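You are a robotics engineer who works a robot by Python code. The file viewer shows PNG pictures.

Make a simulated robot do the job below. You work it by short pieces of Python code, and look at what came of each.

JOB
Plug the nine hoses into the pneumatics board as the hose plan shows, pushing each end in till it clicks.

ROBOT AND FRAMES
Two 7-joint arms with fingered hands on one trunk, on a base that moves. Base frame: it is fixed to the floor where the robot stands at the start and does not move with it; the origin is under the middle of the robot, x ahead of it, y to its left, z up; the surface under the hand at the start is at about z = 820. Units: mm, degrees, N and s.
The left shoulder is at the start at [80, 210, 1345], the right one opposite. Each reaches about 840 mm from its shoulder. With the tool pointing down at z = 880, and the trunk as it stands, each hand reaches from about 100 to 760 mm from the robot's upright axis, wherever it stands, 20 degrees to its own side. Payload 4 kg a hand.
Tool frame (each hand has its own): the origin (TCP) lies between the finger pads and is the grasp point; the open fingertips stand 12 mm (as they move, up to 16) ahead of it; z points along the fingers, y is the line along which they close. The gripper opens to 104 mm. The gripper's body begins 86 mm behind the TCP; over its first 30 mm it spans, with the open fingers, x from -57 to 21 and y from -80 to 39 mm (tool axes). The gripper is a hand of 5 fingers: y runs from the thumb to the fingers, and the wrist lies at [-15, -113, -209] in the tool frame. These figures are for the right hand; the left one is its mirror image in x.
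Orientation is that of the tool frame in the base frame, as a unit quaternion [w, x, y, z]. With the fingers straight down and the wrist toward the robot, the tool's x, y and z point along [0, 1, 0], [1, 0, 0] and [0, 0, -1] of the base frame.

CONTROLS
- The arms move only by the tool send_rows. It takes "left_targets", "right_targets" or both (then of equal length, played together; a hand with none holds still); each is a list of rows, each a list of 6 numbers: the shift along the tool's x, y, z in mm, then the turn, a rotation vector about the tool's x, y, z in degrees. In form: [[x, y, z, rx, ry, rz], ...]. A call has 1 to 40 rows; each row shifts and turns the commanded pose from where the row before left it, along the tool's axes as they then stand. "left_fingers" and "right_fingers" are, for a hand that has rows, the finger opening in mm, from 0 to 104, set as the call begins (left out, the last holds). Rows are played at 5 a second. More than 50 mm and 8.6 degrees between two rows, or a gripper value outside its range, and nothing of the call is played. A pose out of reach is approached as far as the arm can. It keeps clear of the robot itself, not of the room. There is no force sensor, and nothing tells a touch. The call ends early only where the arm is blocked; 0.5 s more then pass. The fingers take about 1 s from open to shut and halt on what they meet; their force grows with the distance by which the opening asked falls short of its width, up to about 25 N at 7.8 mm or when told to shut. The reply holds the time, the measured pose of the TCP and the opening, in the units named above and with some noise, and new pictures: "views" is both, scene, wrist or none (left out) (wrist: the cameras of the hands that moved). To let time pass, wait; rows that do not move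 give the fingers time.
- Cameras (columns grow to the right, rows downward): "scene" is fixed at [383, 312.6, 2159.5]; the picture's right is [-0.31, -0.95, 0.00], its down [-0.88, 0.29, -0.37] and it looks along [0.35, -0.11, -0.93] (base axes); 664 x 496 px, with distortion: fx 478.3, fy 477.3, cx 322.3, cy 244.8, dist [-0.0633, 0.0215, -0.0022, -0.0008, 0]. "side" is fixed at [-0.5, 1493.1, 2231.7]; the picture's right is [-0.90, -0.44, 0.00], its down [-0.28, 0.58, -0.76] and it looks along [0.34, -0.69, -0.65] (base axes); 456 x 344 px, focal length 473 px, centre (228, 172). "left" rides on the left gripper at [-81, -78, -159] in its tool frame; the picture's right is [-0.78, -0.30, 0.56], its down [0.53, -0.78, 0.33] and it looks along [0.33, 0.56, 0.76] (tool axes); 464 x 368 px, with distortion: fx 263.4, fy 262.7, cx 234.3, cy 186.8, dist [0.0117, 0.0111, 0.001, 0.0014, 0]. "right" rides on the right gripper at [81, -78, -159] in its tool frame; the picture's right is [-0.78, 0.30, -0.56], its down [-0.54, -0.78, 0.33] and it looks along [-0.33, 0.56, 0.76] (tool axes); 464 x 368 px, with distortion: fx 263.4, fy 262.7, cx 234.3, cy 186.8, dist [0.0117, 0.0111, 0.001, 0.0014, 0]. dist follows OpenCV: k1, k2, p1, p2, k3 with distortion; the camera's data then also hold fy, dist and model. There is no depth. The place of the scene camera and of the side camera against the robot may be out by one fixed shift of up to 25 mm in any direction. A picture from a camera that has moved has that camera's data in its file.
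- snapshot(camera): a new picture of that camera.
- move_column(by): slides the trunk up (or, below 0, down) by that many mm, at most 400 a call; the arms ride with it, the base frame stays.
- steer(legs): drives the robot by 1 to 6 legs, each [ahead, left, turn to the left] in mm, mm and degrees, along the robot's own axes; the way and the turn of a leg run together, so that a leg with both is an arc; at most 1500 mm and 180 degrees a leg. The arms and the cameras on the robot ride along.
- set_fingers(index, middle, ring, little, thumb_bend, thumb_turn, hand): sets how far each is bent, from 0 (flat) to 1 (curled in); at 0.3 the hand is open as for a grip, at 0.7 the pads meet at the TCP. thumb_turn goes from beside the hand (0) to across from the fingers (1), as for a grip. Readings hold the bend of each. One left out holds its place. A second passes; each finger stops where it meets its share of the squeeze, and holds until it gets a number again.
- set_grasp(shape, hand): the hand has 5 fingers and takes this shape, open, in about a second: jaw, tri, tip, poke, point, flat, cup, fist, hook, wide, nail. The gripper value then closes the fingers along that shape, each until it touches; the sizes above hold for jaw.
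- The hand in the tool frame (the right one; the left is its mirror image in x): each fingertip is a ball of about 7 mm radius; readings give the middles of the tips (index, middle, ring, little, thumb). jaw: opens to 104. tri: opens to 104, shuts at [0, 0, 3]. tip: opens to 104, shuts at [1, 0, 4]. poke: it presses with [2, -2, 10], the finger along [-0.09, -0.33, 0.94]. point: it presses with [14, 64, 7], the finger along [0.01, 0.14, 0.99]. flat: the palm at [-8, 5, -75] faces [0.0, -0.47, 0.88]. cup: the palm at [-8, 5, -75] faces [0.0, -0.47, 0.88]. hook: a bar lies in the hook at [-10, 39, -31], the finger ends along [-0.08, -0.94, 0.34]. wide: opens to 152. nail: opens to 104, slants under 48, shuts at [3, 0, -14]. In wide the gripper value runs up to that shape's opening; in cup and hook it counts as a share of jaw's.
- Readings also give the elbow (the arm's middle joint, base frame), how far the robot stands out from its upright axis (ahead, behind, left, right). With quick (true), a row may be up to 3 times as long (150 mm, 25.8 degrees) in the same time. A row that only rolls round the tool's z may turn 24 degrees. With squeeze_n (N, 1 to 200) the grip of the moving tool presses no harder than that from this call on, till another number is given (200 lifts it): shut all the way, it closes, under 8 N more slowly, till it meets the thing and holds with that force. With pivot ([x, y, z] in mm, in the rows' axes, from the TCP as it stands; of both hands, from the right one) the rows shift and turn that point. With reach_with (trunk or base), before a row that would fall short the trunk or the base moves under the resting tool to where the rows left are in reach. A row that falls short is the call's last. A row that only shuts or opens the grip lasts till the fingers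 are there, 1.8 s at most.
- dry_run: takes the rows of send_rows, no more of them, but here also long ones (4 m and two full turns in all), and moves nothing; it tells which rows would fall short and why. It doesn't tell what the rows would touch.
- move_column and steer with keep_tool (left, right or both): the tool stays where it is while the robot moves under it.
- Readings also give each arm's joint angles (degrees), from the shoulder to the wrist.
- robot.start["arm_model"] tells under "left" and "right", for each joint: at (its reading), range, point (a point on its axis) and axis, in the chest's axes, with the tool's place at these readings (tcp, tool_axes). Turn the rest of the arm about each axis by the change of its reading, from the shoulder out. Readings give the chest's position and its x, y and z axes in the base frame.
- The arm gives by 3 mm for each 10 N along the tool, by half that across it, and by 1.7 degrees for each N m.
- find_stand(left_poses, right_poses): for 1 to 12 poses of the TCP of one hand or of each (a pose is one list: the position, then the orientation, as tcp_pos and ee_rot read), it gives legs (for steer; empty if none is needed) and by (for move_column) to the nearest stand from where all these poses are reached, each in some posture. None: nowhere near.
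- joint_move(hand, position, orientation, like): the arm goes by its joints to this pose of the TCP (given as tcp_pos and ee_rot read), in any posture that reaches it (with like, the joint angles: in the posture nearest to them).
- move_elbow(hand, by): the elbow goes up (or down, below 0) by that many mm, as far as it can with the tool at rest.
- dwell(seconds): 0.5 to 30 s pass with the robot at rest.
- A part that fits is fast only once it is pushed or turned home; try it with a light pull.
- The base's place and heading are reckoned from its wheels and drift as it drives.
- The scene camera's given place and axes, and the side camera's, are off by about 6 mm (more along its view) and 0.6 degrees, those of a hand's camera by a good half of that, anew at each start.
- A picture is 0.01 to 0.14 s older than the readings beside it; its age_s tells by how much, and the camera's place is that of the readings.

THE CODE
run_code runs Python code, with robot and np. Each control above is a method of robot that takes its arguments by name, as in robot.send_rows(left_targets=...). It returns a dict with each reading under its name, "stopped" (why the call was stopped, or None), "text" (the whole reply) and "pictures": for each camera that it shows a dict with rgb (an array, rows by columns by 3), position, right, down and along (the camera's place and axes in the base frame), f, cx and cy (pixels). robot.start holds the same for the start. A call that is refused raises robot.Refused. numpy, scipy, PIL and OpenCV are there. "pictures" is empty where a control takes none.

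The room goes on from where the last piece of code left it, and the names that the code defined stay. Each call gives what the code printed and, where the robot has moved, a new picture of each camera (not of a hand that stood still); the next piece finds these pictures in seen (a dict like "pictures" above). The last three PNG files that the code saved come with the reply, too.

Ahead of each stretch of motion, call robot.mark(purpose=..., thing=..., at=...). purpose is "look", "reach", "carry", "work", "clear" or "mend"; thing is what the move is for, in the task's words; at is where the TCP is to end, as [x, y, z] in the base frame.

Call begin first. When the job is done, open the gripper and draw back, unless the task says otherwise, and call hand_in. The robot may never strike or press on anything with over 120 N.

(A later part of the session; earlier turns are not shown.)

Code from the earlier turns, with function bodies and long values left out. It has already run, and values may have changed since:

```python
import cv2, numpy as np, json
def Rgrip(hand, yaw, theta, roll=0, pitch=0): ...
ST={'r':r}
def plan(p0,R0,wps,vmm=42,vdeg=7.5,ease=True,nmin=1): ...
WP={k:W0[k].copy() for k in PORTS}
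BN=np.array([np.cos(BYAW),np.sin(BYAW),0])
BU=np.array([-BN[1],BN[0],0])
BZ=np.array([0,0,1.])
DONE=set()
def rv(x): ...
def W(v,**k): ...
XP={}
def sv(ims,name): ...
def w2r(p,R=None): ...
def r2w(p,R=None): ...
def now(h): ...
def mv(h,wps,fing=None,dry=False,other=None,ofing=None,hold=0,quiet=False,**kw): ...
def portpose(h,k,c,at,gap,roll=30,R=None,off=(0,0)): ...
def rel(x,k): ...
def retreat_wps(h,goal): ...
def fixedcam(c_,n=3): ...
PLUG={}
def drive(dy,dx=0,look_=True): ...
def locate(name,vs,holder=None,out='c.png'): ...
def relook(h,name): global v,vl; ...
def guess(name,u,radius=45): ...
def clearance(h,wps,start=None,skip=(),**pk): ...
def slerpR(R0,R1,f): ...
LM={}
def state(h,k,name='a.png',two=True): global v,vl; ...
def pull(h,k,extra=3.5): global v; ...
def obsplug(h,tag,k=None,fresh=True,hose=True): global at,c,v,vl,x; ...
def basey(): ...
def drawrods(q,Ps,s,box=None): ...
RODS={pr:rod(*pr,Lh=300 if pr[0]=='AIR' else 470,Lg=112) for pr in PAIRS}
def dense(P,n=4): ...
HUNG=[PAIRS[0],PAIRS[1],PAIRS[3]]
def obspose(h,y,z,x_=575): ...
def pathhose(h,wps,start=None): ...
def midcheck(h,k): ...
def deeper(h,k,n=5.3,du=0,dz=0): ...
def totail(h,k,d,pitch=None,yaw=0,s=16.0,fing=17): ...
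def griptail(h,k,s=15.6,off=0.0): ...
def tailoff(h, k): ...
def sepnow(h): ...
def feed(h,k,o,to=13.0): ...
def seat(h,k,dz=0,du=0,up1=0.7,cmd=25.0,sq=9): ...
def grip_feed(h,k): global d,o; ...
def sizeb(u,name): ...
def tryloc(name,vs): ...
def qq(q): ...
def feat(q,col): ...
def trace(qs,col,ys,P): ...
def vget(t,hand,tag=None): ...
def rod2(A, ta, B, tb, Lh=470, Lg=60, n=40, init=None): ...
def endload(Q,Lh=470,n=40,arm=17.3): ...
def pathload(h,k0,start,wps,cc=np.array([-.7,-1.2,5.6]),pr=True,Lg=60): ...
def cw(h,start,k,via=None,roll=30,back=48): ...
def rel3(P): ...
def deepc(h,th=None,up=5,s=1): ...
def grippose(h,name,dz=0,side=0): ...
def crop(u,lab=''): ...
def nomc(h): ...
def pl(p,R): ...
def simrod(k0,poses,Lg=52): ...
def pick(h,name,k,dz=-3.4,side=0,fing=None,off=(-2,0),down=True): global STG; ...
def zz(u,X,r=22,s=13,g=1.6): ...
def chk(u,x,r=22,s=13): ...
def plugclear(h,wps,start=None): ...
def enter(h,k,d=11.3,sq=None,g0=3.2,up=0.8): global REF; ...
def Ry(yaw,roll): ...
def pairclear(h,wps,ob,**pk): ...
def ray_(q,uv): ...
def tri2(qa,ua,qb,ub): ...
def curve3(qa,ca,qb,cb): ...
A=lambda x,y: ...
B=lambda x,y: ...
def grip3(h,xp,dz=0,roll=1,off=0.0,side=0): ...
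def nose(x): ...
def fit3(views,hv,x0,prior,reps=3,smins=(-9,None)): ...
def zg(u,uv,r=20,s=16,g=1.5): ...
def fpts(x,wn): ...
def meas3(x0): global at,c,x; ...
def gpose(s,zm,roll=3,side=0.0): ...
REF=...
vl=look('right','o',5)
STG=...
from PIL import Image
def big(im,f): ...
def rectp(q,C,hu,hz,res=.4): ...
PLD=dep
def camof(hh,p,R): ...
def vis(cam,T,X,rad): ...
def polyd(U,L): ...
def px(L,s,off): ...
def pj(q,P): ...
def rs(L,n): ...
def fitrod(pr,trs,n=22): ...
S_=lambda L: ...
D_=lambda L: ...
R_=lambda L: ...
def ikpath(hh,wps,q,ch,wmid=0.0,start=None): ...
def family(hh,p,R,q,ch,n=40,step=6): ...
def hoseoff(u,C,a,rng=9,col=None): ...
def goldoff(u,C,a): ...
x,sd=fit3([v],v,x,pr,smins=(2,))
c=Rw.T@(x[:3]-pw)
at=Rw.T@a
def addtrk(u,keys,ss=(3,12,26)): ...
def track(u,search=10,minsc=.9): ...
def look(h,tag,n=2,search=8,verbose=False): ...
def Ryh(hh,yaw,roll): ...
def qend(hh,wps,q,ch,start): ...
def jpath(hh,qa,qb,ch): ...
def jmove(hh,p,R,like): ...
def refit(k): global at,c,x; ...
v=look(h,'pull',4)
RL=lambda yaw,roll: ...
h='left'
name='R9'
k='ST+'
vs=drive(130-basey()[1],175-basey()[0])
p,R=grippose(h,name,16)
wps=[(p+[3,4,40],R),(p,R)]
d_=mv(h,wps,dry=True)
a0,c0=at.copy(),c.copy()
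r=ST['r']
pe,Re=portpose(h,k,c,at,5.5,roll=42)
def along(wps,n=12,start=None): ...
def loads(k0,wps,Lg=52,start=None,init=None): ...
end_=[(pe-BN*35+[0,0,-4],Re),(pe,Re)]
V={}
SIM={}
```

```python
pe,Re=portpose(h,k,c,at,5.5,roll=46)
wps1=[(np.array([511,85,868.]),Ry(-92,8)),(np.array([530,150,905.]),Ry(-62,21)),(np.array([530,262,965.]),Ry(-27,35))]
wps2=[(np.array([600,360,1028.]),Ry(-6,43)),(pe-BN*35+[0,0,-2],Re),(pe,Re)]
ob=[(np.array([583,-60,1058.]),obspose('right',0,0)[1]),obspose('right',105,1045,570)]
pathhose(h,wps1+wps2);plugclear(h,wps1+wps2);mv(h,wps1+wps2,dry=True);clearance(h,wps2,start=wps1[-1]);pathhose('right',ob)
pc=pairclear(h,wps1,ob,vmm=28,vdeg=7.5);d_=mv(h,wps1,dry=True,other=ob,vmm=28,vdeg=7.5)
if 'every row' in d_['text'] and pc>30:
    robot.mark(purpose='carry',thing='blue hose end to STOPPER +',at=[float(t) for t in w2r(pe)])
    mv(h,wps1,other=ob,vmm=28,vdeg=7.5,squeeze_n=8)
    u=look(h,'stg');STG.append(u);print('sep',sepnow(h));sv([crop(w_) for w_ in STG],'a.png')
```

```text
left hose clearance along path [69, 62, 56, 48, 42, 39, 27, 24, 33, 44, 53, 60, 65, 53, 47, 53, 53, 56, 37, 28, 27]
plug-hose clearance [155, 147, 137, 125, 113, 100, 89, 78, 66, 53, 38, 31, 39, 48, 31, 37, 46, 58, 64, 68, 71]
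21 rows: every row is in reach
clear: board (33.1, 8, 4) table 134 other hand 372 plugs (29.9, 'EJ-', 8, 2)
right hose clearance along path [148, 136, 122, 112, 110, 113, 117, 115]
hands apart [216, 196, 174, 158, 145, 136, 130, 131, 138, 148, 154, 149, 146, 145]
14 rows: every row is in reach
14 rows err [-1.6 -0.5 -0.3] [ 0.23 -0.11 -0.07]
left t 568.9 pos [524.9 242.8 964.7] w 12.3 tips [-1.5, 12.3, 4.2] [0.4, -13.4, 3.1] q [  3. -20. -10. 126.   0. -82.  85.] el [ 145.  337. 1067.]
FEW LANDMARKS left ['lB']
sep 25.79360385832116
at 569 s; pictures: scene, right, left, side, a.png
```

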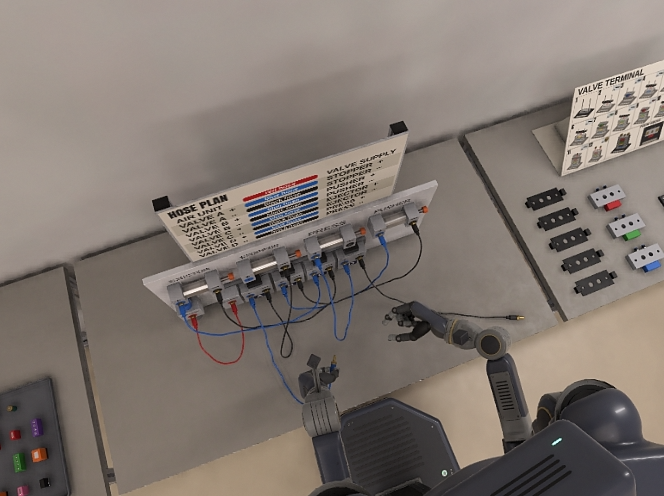

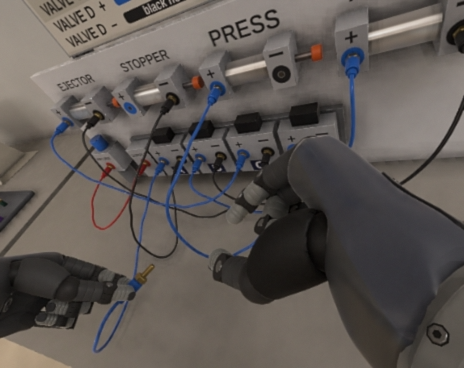

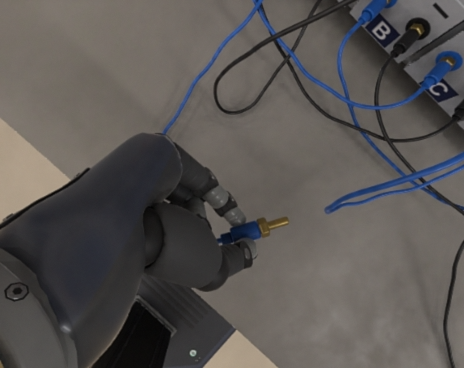

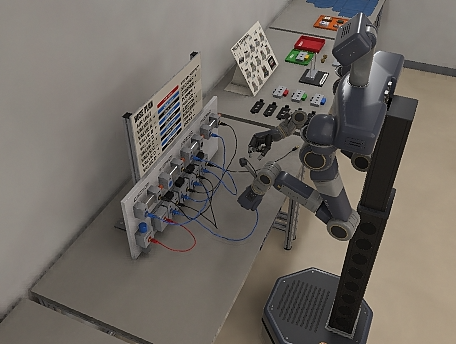

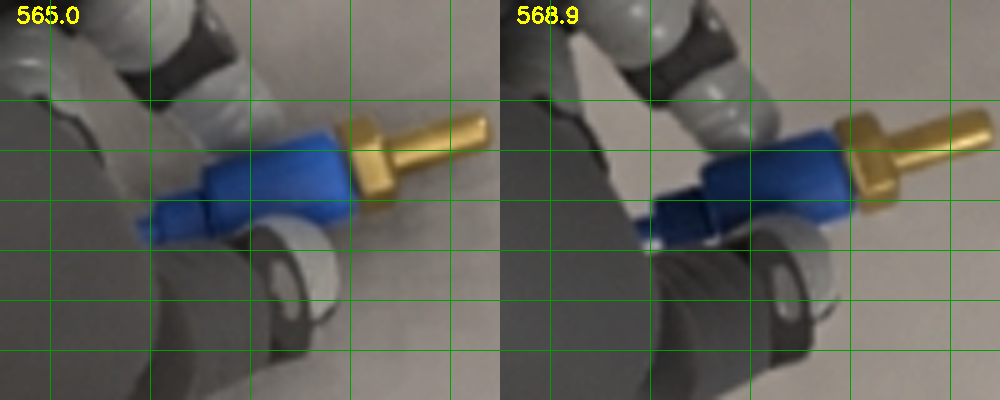

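```python
cs,ats=c.copy(),at.copy();obsplug(h,'mid')
if np.linalg.norm(c-cs)>2.5 or np.degrees(np.arccos(at@ats))>6: print('odd fit, keeping the old one');c,at=cs,ats
pe,Re=portpose(h,k,c,at,5.5,roll=46)
wps2=[(np.array([598,368,1028.]),Ry(-6,43)),(pe-BN*35+[0,0,-2],Re),(pe,Re)]
pathhose(h,wps2);plugclear(h,wps2);d_=mv(h,wps2,dry=True)
if 'every row' in d_['text']:
    mv(h,wps2,vmm=28,vdeg=7,squeeze_n=8.5)
    obsplug(h,'pre',k);STG.append(v);print('sep',sepnow(h),list(v['obs']));sv([crop(w_) for w_ in STG[-3:]],'a.png')
```

```text
FEW LANDMARKS left ['lB']
body only: yaw -29.6 pitch 2.8 | hose line: score 0.48 offset -1.1 slope 0.08
in hand [-2.3 -0.3  6.3] theta 28.4 yaw -1.9 below tips 1.5 ahead 2.8 side 0.2 sep 25.7 sd [0.  0.  0.1 0.2 0.4]
left hose clearance along path [63, 52, 51, 58, 60, 56, 57, 35, 28, 28]
plug-hose clearance [42, 45, 34, 40, 47, 53, 62, 65, 69, 71]
10 rows: every row is in reach
13 rows err [ 0.5 -0.6 -2.3] [ 0.17  0.46 -0.26]
left t 572.1 pos [ 755.8  362.4 1036.4] w 10.1 tips [-1.5, 12.3, 4.2] [-0.3, -12.4, 3.1] q [  10.   31.    2.   89.    7. -101.  101.] el [ 403.  360. 1077.]
body only: yaw 2.9 pitch -1.8 | hose line: score 0.43 offset -0.1 slope 0.08
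in hand [-2.8 -0.6  5.3] theta 27.1 yaw 1.2 below tips 0.6 ahead 2.4 side -0.5 sep 24.7 sd [0.  0.  0.1 0.2 0.5]
ST+ tip: depth -4.3 left 1.1 up -2.7 | yaw 2.9 pitch -1.8
sep 24.7535855988582 ['ST+', 'mEJ-', 'mST+', 'tsE']
at 572 s; pictures: scene, left, side, c.png, a.png
```

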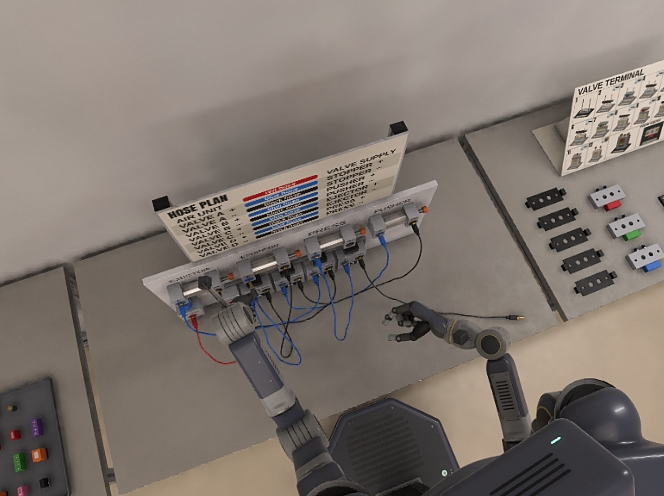

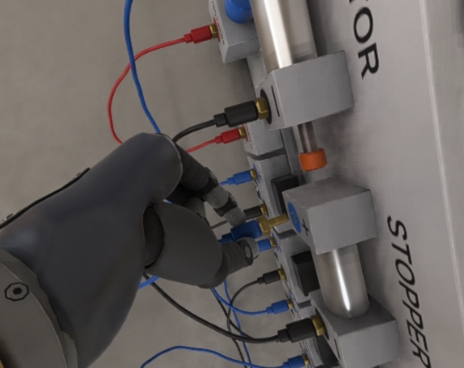

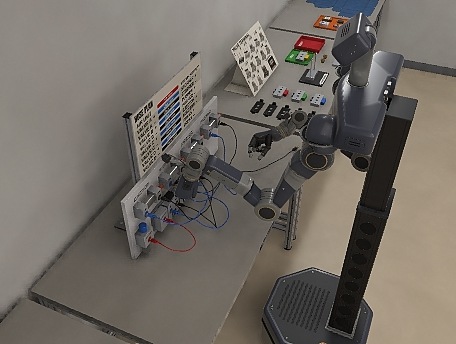

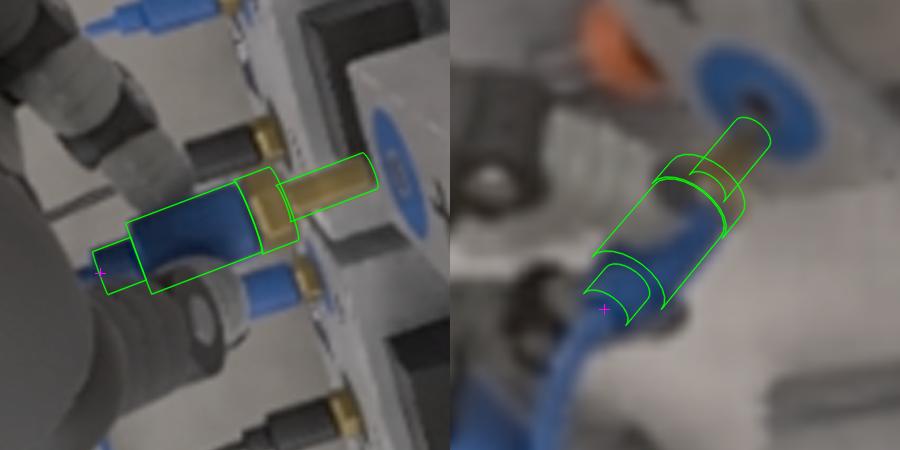

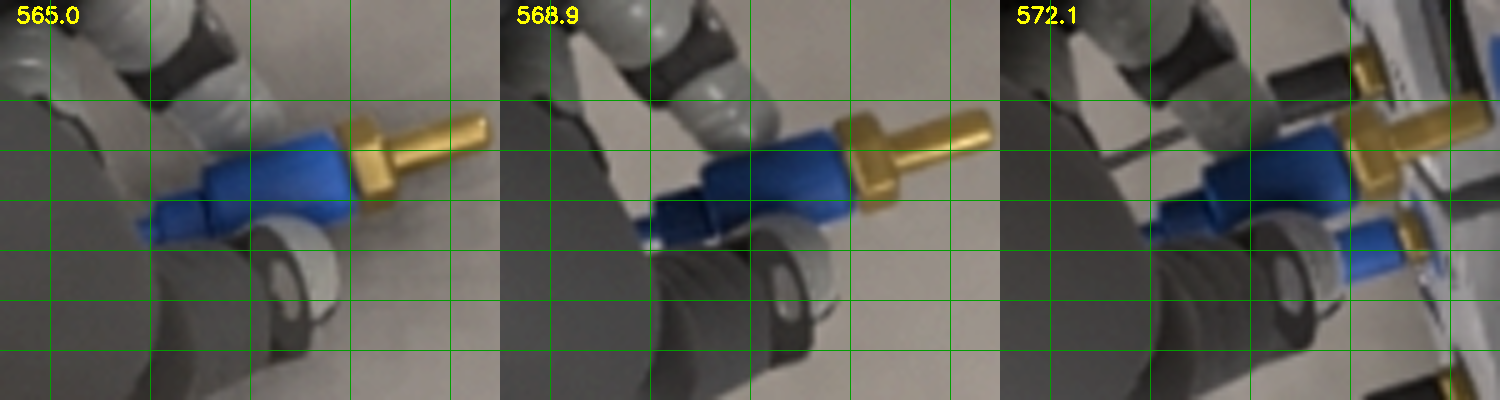

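```python
qa,qb=W(v),W(vl);C=WP['ST+']+BN*PLD+BZ*50
Image.fromarray(np.clip(np.vstack([rectp(q_,C,150,25,.25) for q_ in(qa,qb)])*1.3,0,255).astype(np.uint8)).save('a.png')
xk,ck,atk=x.copy(),c.copy(),at.copy()
refit(k)
```

```text
hose [ 0.43 -0.09  0.08] stem 0.18
ST+ tip: depth -4.4 left 0.8 up -3.4 | yaw 2.7 pitch -2.7
[-2.7 -0.5  5.5] [-0.883  0.03   0.468] below 0.7
at 572 s; pictures: a.png, c.png
```

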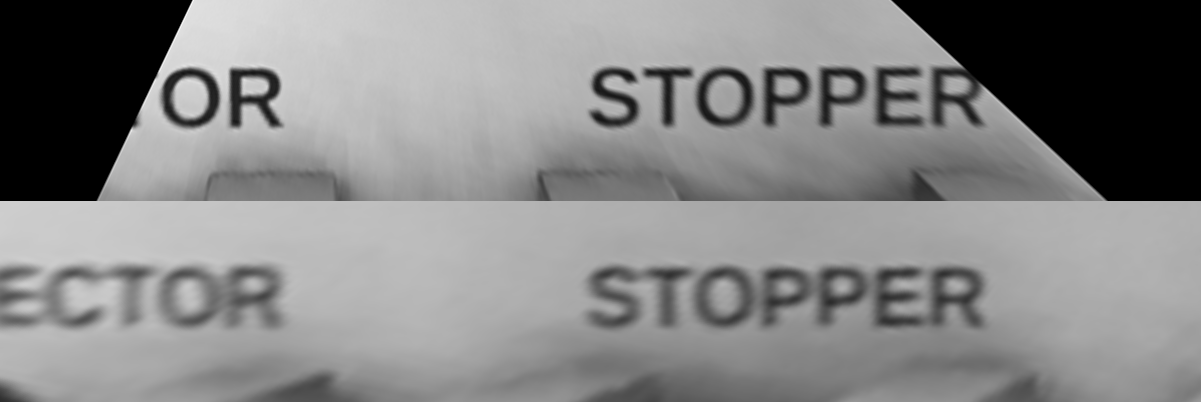

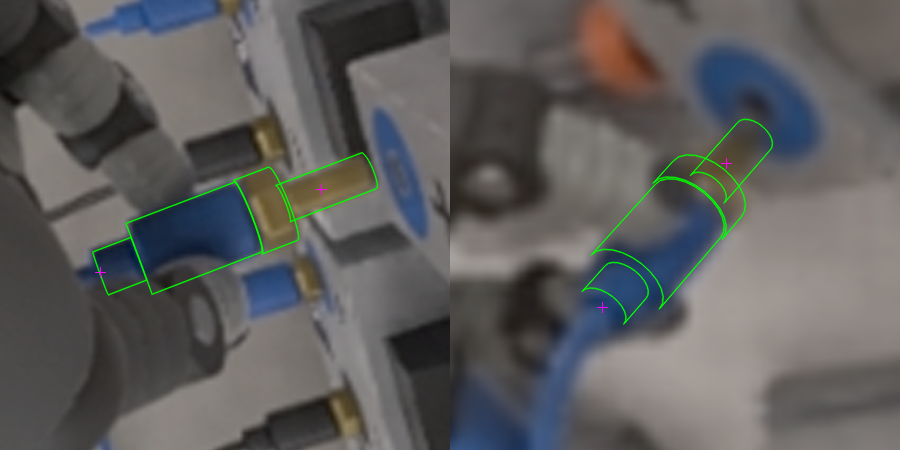

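```python
for n_,u_,hu,hz in[('uS',-4,9,10.5),('uT',-17.5,9,10.5),('uO',-31.5,9.5,10.5),('uP',-47,9,10.5),('ueR',86,9.5,10.5),('ueO',101.5,9,10.5)]:
    XP[n_]=C+BU*u_+BZ*.8;LM[n_]=('ST+',0,0,hu,hz,rectp(qa,XP[n_],hu,hz,.5).astype(np.float32))
x=.7*xk+.3*x;c=.7*ck+.3*c;at=.7*atk+.3*at;at/=np.linalg.norm(at);rel(x,k)
def enter(h,k,d=11.3,sq=None,g0=3.2,up=0.8,left=0):
    global REF
    REF=ST['r']['chest axes'];p0,R0=now(h)
    p1,R1=portpose(h,k,c,at,g0,R=R0);p2,_=portpose(h,k,c,at,-d,R=R0)
    robot.mark(purpose='work',thing='push hose end into '+k,at=[float(t) for t in w2r(p2)])
    kw={} if sq is None else dict(squeeze_n=sq)
    mv(h,[(p1,R1),(p1+BN*2.5,R1),(p1+BN*(g0+4)+BU*left*.3,R1),(p2+BZ*up+BU*left,R1)],vmm=3.2,vdeg=2.5,ease=False,quiet=True,**kw);return state(h,k,name='b.png')
d=enter(h,k,9,g0=3.6,left=-1.2);print(v['tips'][[0,4]],list(v['obs']))
STG.append(v);sv([crop(w_) for w_ in STG[-2:]],'a.png')
```

```text
ST+ tip: depth -4.3 left 1.0 up -2.9 | yaw 2.8 pitch -2.0
6 rows err [-3.1  2.8  0.6] [-0.29 -0.08  0.12]
ST+ depth 5.1 | tips behind centre -0.1 left 0.6 up -0.7 sep 23.9 tilt x1e4: 5  side -1 [182.7, 128.3, 1343.2]
  hose line score 0.44 -> tail up -0.8 (pitch 1.0) slope 0.24
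[[ -1.5  12.3   4.2]
 [  0.5 -11.5   3.3]] ['mEJ-', 'tsE', 'uS', 'uT', 'uO', 'uP', 'ueR', 'ueO']
at 574 s; pictures: scene, left, side, b.png, a.png
```

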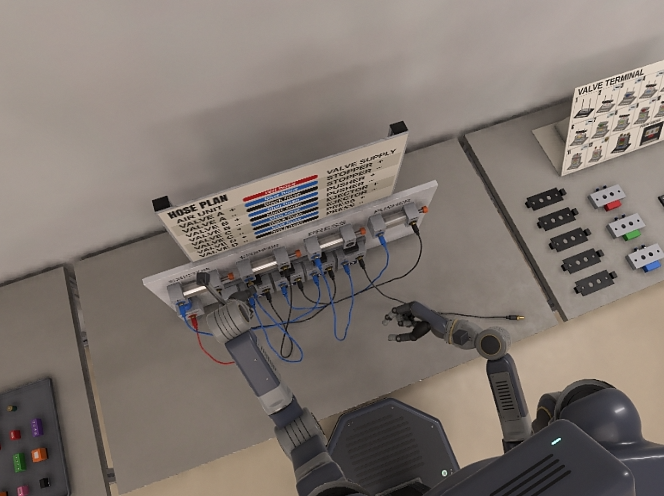

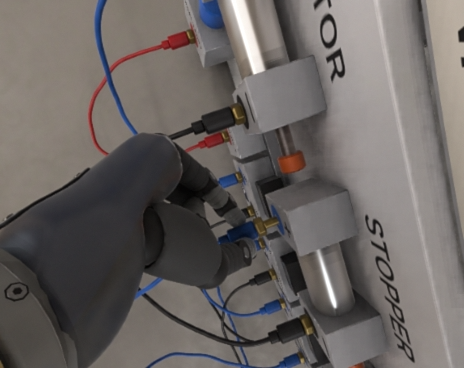

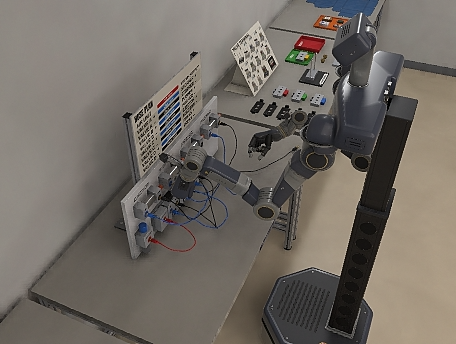

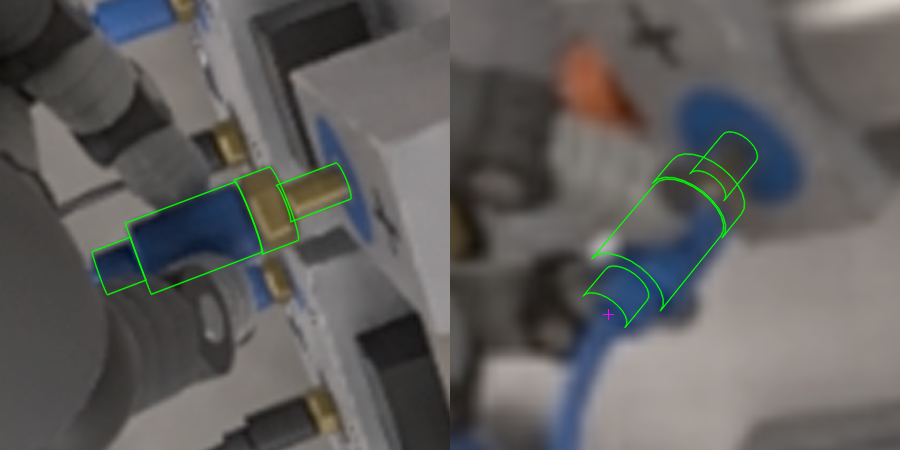

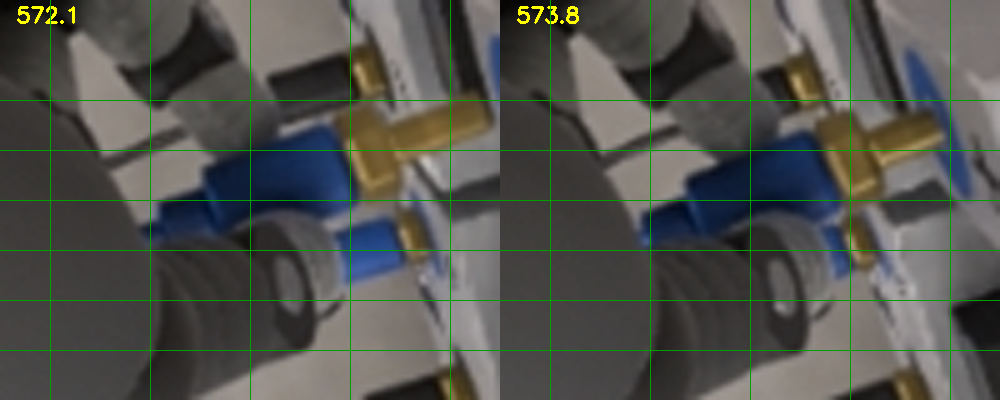

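```python
d=deeper(h,k,3.4,-0.3,1.2);print(list(v['obs']),v['tips'][[0,4]])
```

```text
2 rows err [-1.4  1.9  1.7] [-0.04  0.19 -0.09]
ST+ depth 9.1 | tips behind centre -0.0 left 0.6 up 0.6 sep 24.1 tilt x1e4: 3  side -2 [183.1, 128.4, 1343.2]
  hose line score 0.44 -> tail up 1.4 (pitch -1.9) slope 0.24
['tsE', 'uS', 'uT', 'uO', 'uP', 'ueR', 'ueO'] [[ -1.5  12.3   4.2]
 [  0.4 -11.7   3.1]]
at 575 s; pictures: scene, left, side, a.png
```

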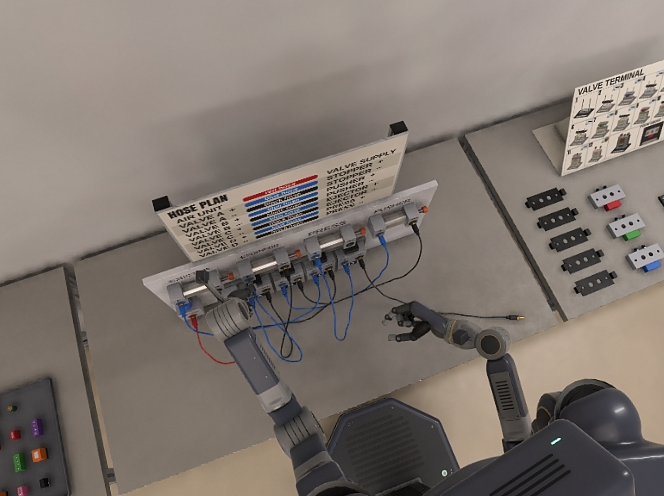

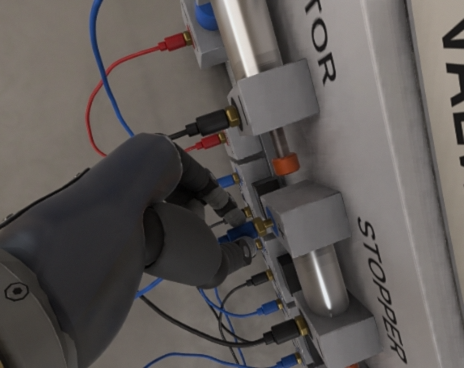

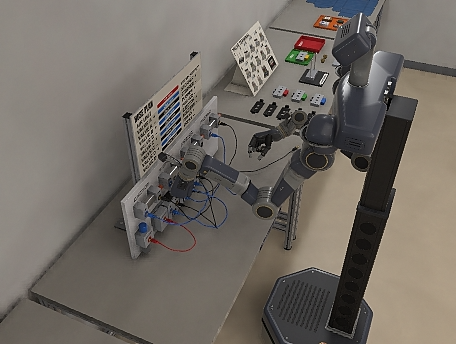

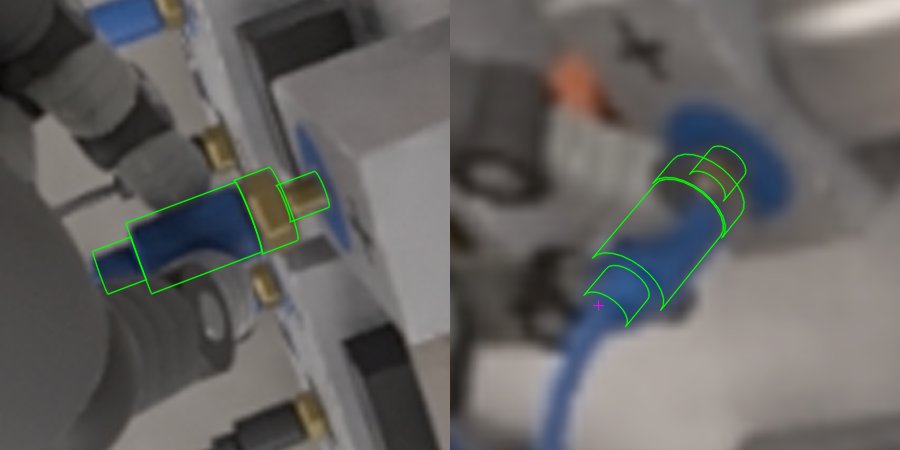

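```python
d=totail(h,k,d,1.8,1.0)
```

```text
ST+ depth 8.8 yaw 2.0 pitch 1.0 (scores 0.49 0.45) | tips behind 14.0 left 1.6 up 0.9 -> off pinch plane 1.8 sep 31.6 | vs axis left 0.3 up 0.2 tilt x1e4: -1  side 0 [184.0, 128.4, 1344.0]
at 577 s; pictures: scene, left, side, a.png
```

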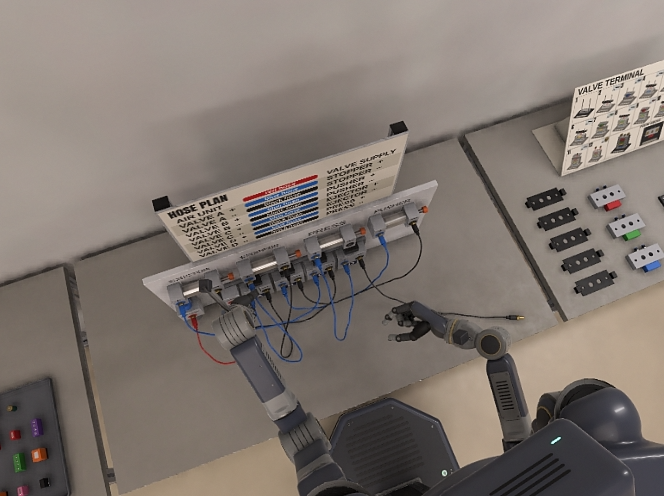

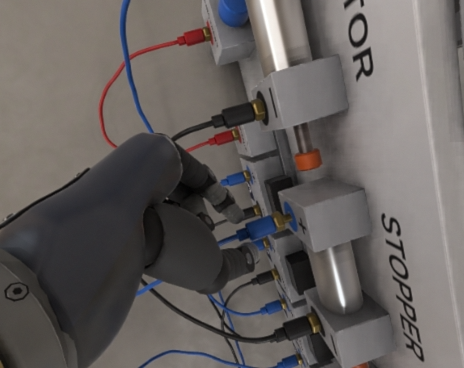

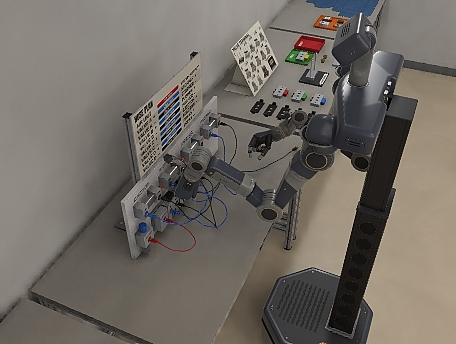

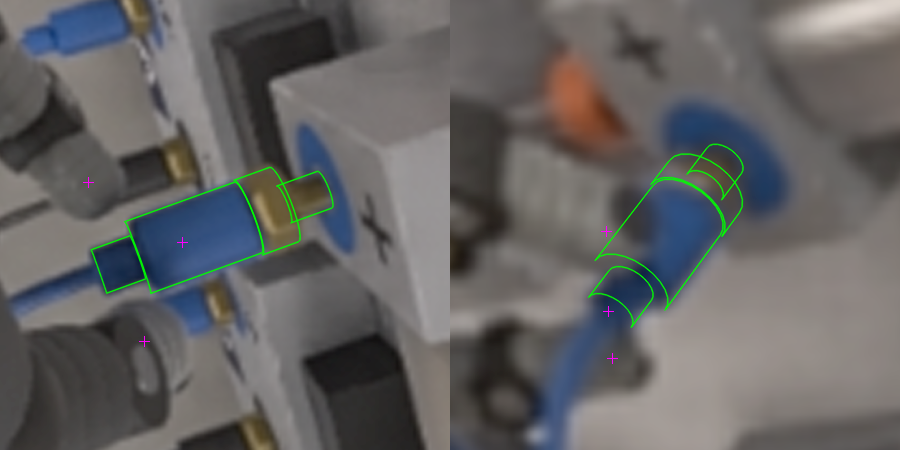

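```python
d=griptail(h,k);o=tailoff(h,k);print(sepnow(h))
```

```text
fix [-1.5 -1.6 -1. ]
1 rows err [-2.9  0.4  0.8] [-0.04 -0.09 -0.11]
ST+ depth 8.8 | tips behind centre 17.3 left -1.3 up -1.1 sep 18.7 tilt x1e4: -1  side 0 [184.1, 128.4, 1344.0]
  hose line score 0.45 -> tail up -0.5 (pitch 0.7) slope 0.12
  tail off axis: left -1.3 up -0.1 (scores 0.54 0.44)
18.73526087355071
at 579 s; pictures: scene, left, side, a.png
```

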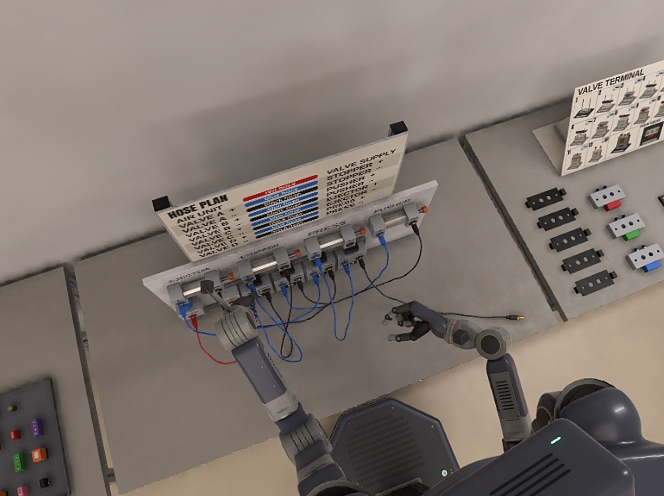

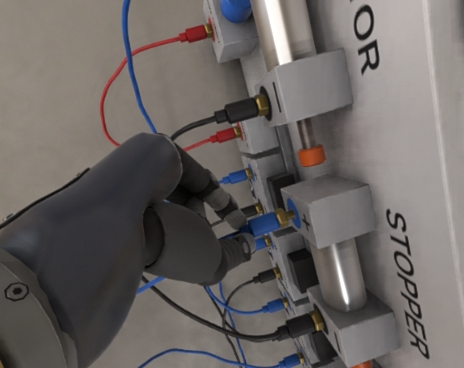

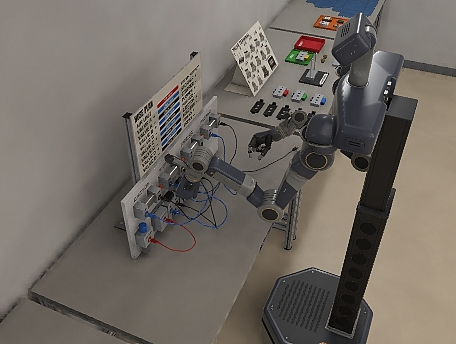

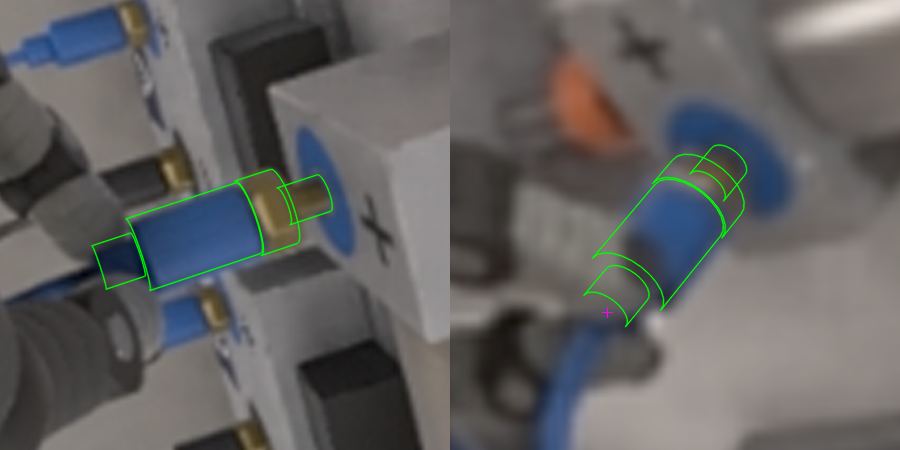

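```python
d=feed(h,k,np.array([-0.3,-1.0]),to=12.5);o=tailoff(h,k)
```

```text
3 rows err [-5.3  1.2 -0.4] [-0.08  0.37 -0.18]
ST+ depth 9.3 | tips behind centre 16.0 left -1.0 up -1.8 sep 17.8 tilt x1e4: 13  side -2 [181.7, 129.2, 1344.6]
  hose line score 0.46 -> tail up -1.3 (pitch 1.8) slope 0.10
  tail off axis: left -1.1 up -0.8 (scores 0.54 0.46)
at 580 s; pictures: scene, side, a.png
```

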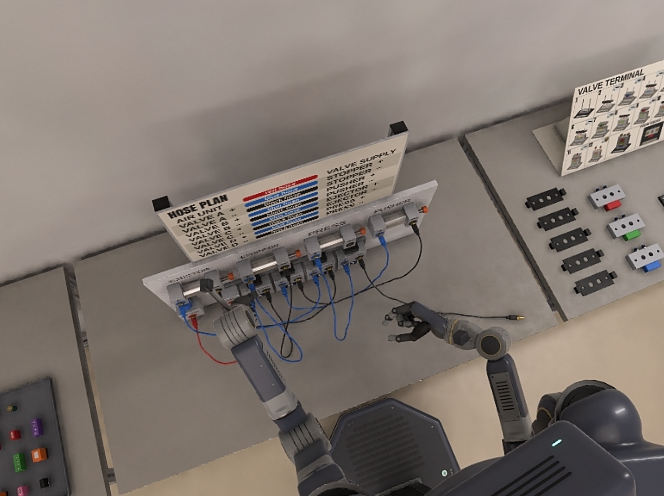

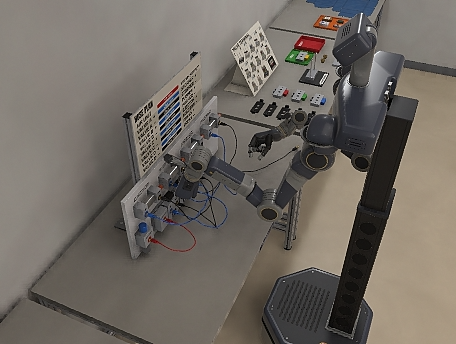

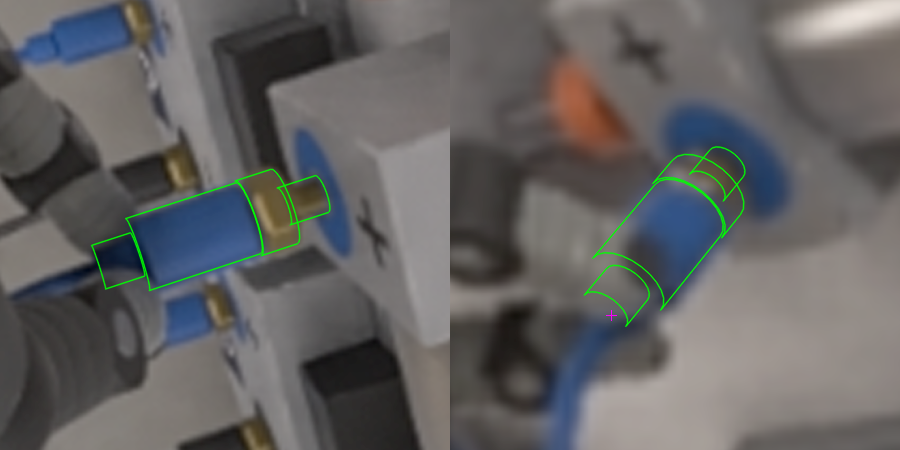

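```python
d=seat(h,k,1.4,0.8,up1=0.9);o=tailoff(h,k);print(list(v['obs']))
```

```text
push 13.2 lateral [-0.   0.8  1.4]
ST+ depth 15.8 | tips behind centre 15.0 left 0.2 up 0.1 sep 18.2 tilt x1e4: 37  side -4 [178.3, 128.1, 1343.2]
  hose line score 0.45 -> tail up 0.7 (pitch -1.2) slope 0.04
  tail off axis: left 0.8 up 0.4 (scores 0.54 0.45)
['mEJ-', 'mST+', 'tsE', 'uS', 'uT', 'uO', 'uP', 'ueR', 'ueO']
at 581 s; pictures: scene, left, side, a.png
```

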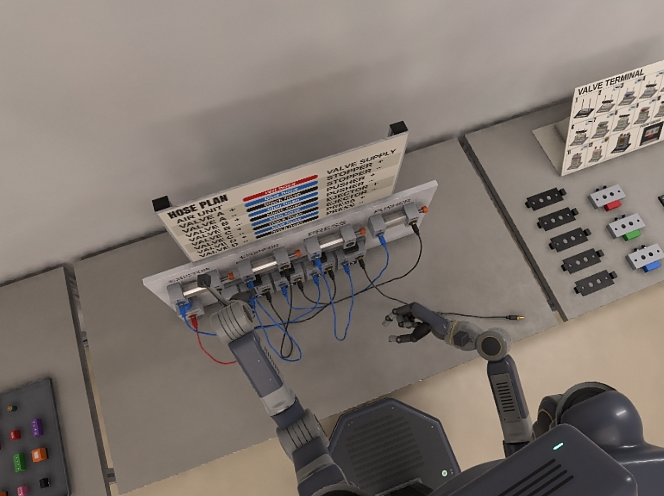

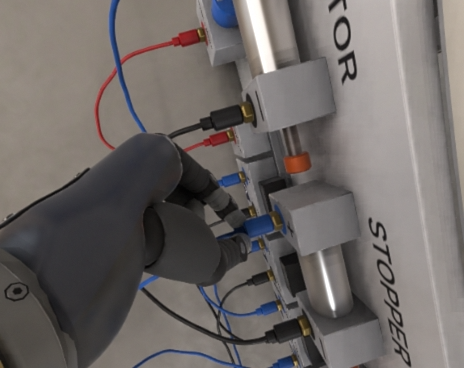

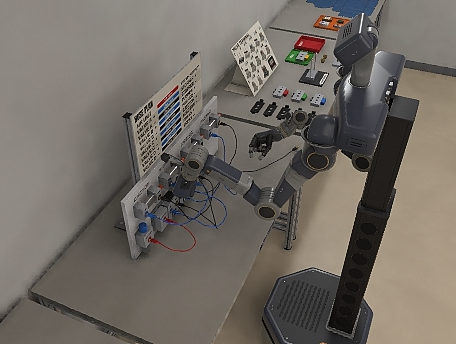

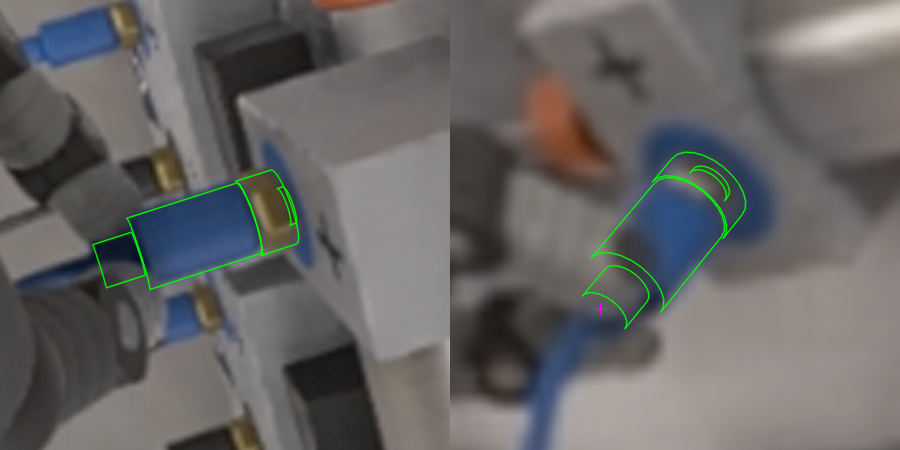

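```python
d=pull(h,k,3);print(len(DONE))
r=ST['r'];qL=np.array(r['left_joint angles']);qR=np.array(r['right_joint angles']);ch=np.r_[r2w(r['chest position']),0];b0=basey()
RODS[('A+','ST+')]=RODS[('A+','ST+')];HUNG.append(('A+','ST+'))
by=-160;dy=by-b0[1];sh=np.array([0,dy,0]);ch2=ch+np.r_[sh,0]
gl=(np.array([528,-272-dy,960.]),Rgrip('left',-106,36,2))
wr=retreat_wps(h,gl);wr=wr[:2]+[(np.array([640,370,1100.]),slerpR(wr[1][1],gl[1],.25)),(np.array([540,230,1075.]),slerpR(wr[1][1],gl[1],.62)),gl]
ob=[obspose('right',-470-dy,1060,570)]
pathhose(h,wr);clearance(h,wr,skip=('ST+',));pairclear(h,wr,ob);mv(h,wr,dry=True,other=ob)
qg,o1=qend(h,wr,qL,ch,now(h));print(qg,o1[-1])
cL,aL=nomc('left');peP,ReP=portpose('left','PR-',cL,aL,5.5,roll=44)
carP=[(np.array([538,-265,868.]),RL(-94,8)),(np.array([556,-190,905.]),RL(-64,21)),(np.array([560,-60,965.]),RL(-28,35)),(np.array([615,70,1028.]),RL(-6,43)),(peP-BN*35,ReP),(peP,ReP)]
p,R=grippose('left','R8',0)
q2,o2=qend('left',[(p+[0,3,45],R),(p,R)],qg,ch2,(gl[0]+sh,gl[1]));q3,o3=qend('left',carP,q2,ch2,(p,R));print(q2,[o_[0][0] for o_ in o3],q3,max(o_[1] for o_ in o2+o3))
```

```text
4 rows err [11.5  1.1  1.6] [-0.09 -0.92 -0.15]
after pull ST+ 15.7 9 tilt x1e4: -11  side -3 [185.4, 128.9, 1344.0]
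17
left hose clearance along path [9, 30, 42, 56, 69, 79, 91, 98, 103, 91, 83, 80, 67, 64, 61, 80, 100, 109]
clear: board (29.8, 0, 4) table 129 other hand -19 plugs (27.3, 'EJ-', 0, 2)
hands apart [309, 331, 334, 332, 328, 326, 321, 315, 306, 295, 285, 273, 260, 245, 228, 213, 203, 199]
18 rows: every row is in reach
[-10.  -5. -28. 105.  14. -55.  31.] ([-10, -5, -28, 105, 14, -55, 31], 0, [231, 358, 1047])
[-12.  -2. -31.  81.  11. -36.  28.] [-12, -12, -11, -10, -9, -8, -7, -5, -3, -1, 1, 4, 7, 10, 14, 18, 21, 21, 21, 20, 19, 19] [ 19.  31.  -3.  88.  10. -97.  99.] 0
at 583 s; pictures: scene, right, left, side, a.png
```

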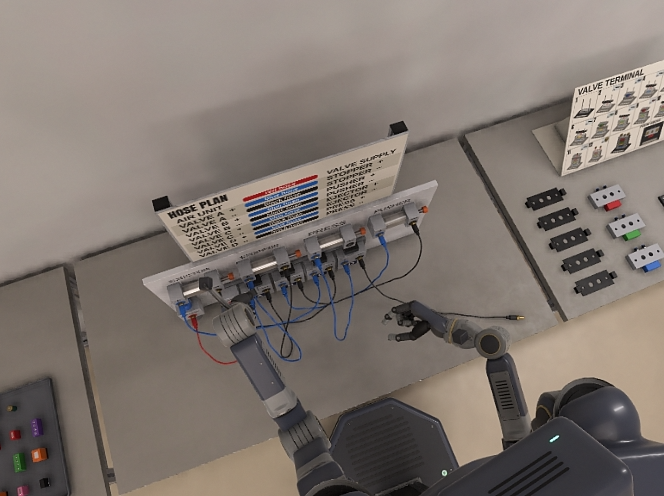

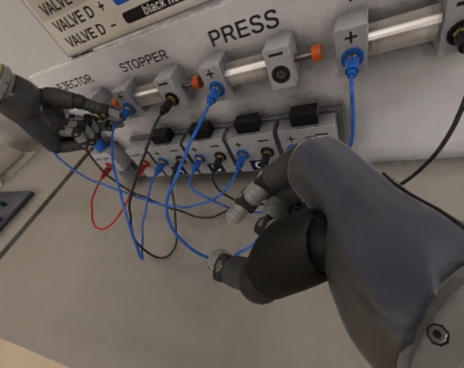

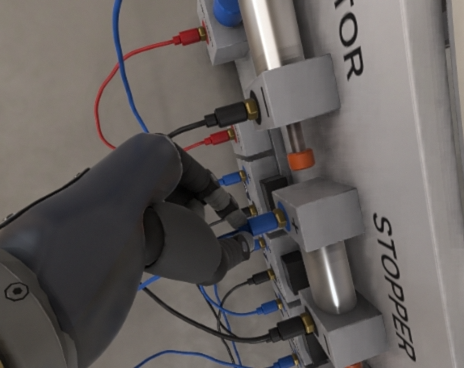

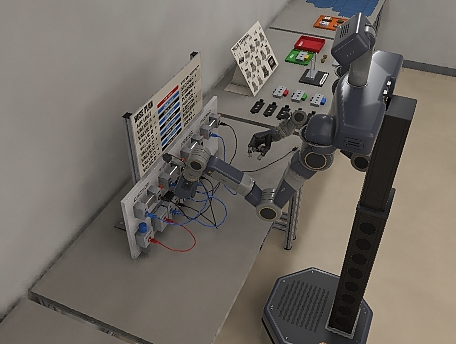

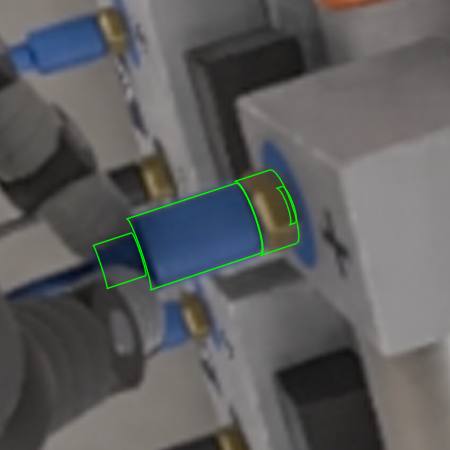

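```python
robot.mark(purpose='clear',thing='hose end in STOPPER +',at=[float(t) for t in w2r(gl[0])])
mv(h,wr,fing=22,other=ob)
name='R8';k='PR-';COL='black'
robot.mark(purpose='reach',thing='black hose end for PRESS -',at=[float(t) for t in w2r(PLUG[name][:3])])
vs=drive(by-basey()[1],190-basey()[0])
print(basey(),now('left')[0],now('right')[0])
guess(name,vs[0]);locate(name,[vs[0]],out='a.png')
qs=fixedcam('scene');qd=fixedcam('side')
Image.fromarray(big(vs[1]['rgb'],2.6)).save('b.png')
Image.fromarray(drawrods(qs,[],4,(140,200,560,430))).save('c.png')
```

```text
18 rows err [-5.   2.3 -1.7] [-0.08  0.05 -0.5 ]
left t 587.4 pos [508.9   5.3 958.3] w 21.7 tips [0.2, 17.9, 4.4] [0.0, -19.3, 3.2] q [-12.  -5. -27. 105.  14. -55.  30.] el [ 225.  353. 1045.]
base [179.3, -171.0, -1.1] t 590.0
epoch 17 [23.95  7.9   2.62] was [22.31  3.63  2.56] [0, 6] max res 0.15
[ 203.25079604 -163.10029952    0.        ] [ 537.06977073 -269.9964726   959.60458775] [ 583.10258418 -468.33846853 1059.60412932]
guess R8 [ 519.1 -290.1  827.  -109. ]
plug [ 520.58 -288.57  827.01 -111.24    0.04] sd [0.3  0.19 0.15 0.81 0.2 ] rms 4.2
R8 moved by [ 1.5  1.6  0.  -2.2]
at 590 s; pictures: scene, right, left, side, a.png, b.png, c.png
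```

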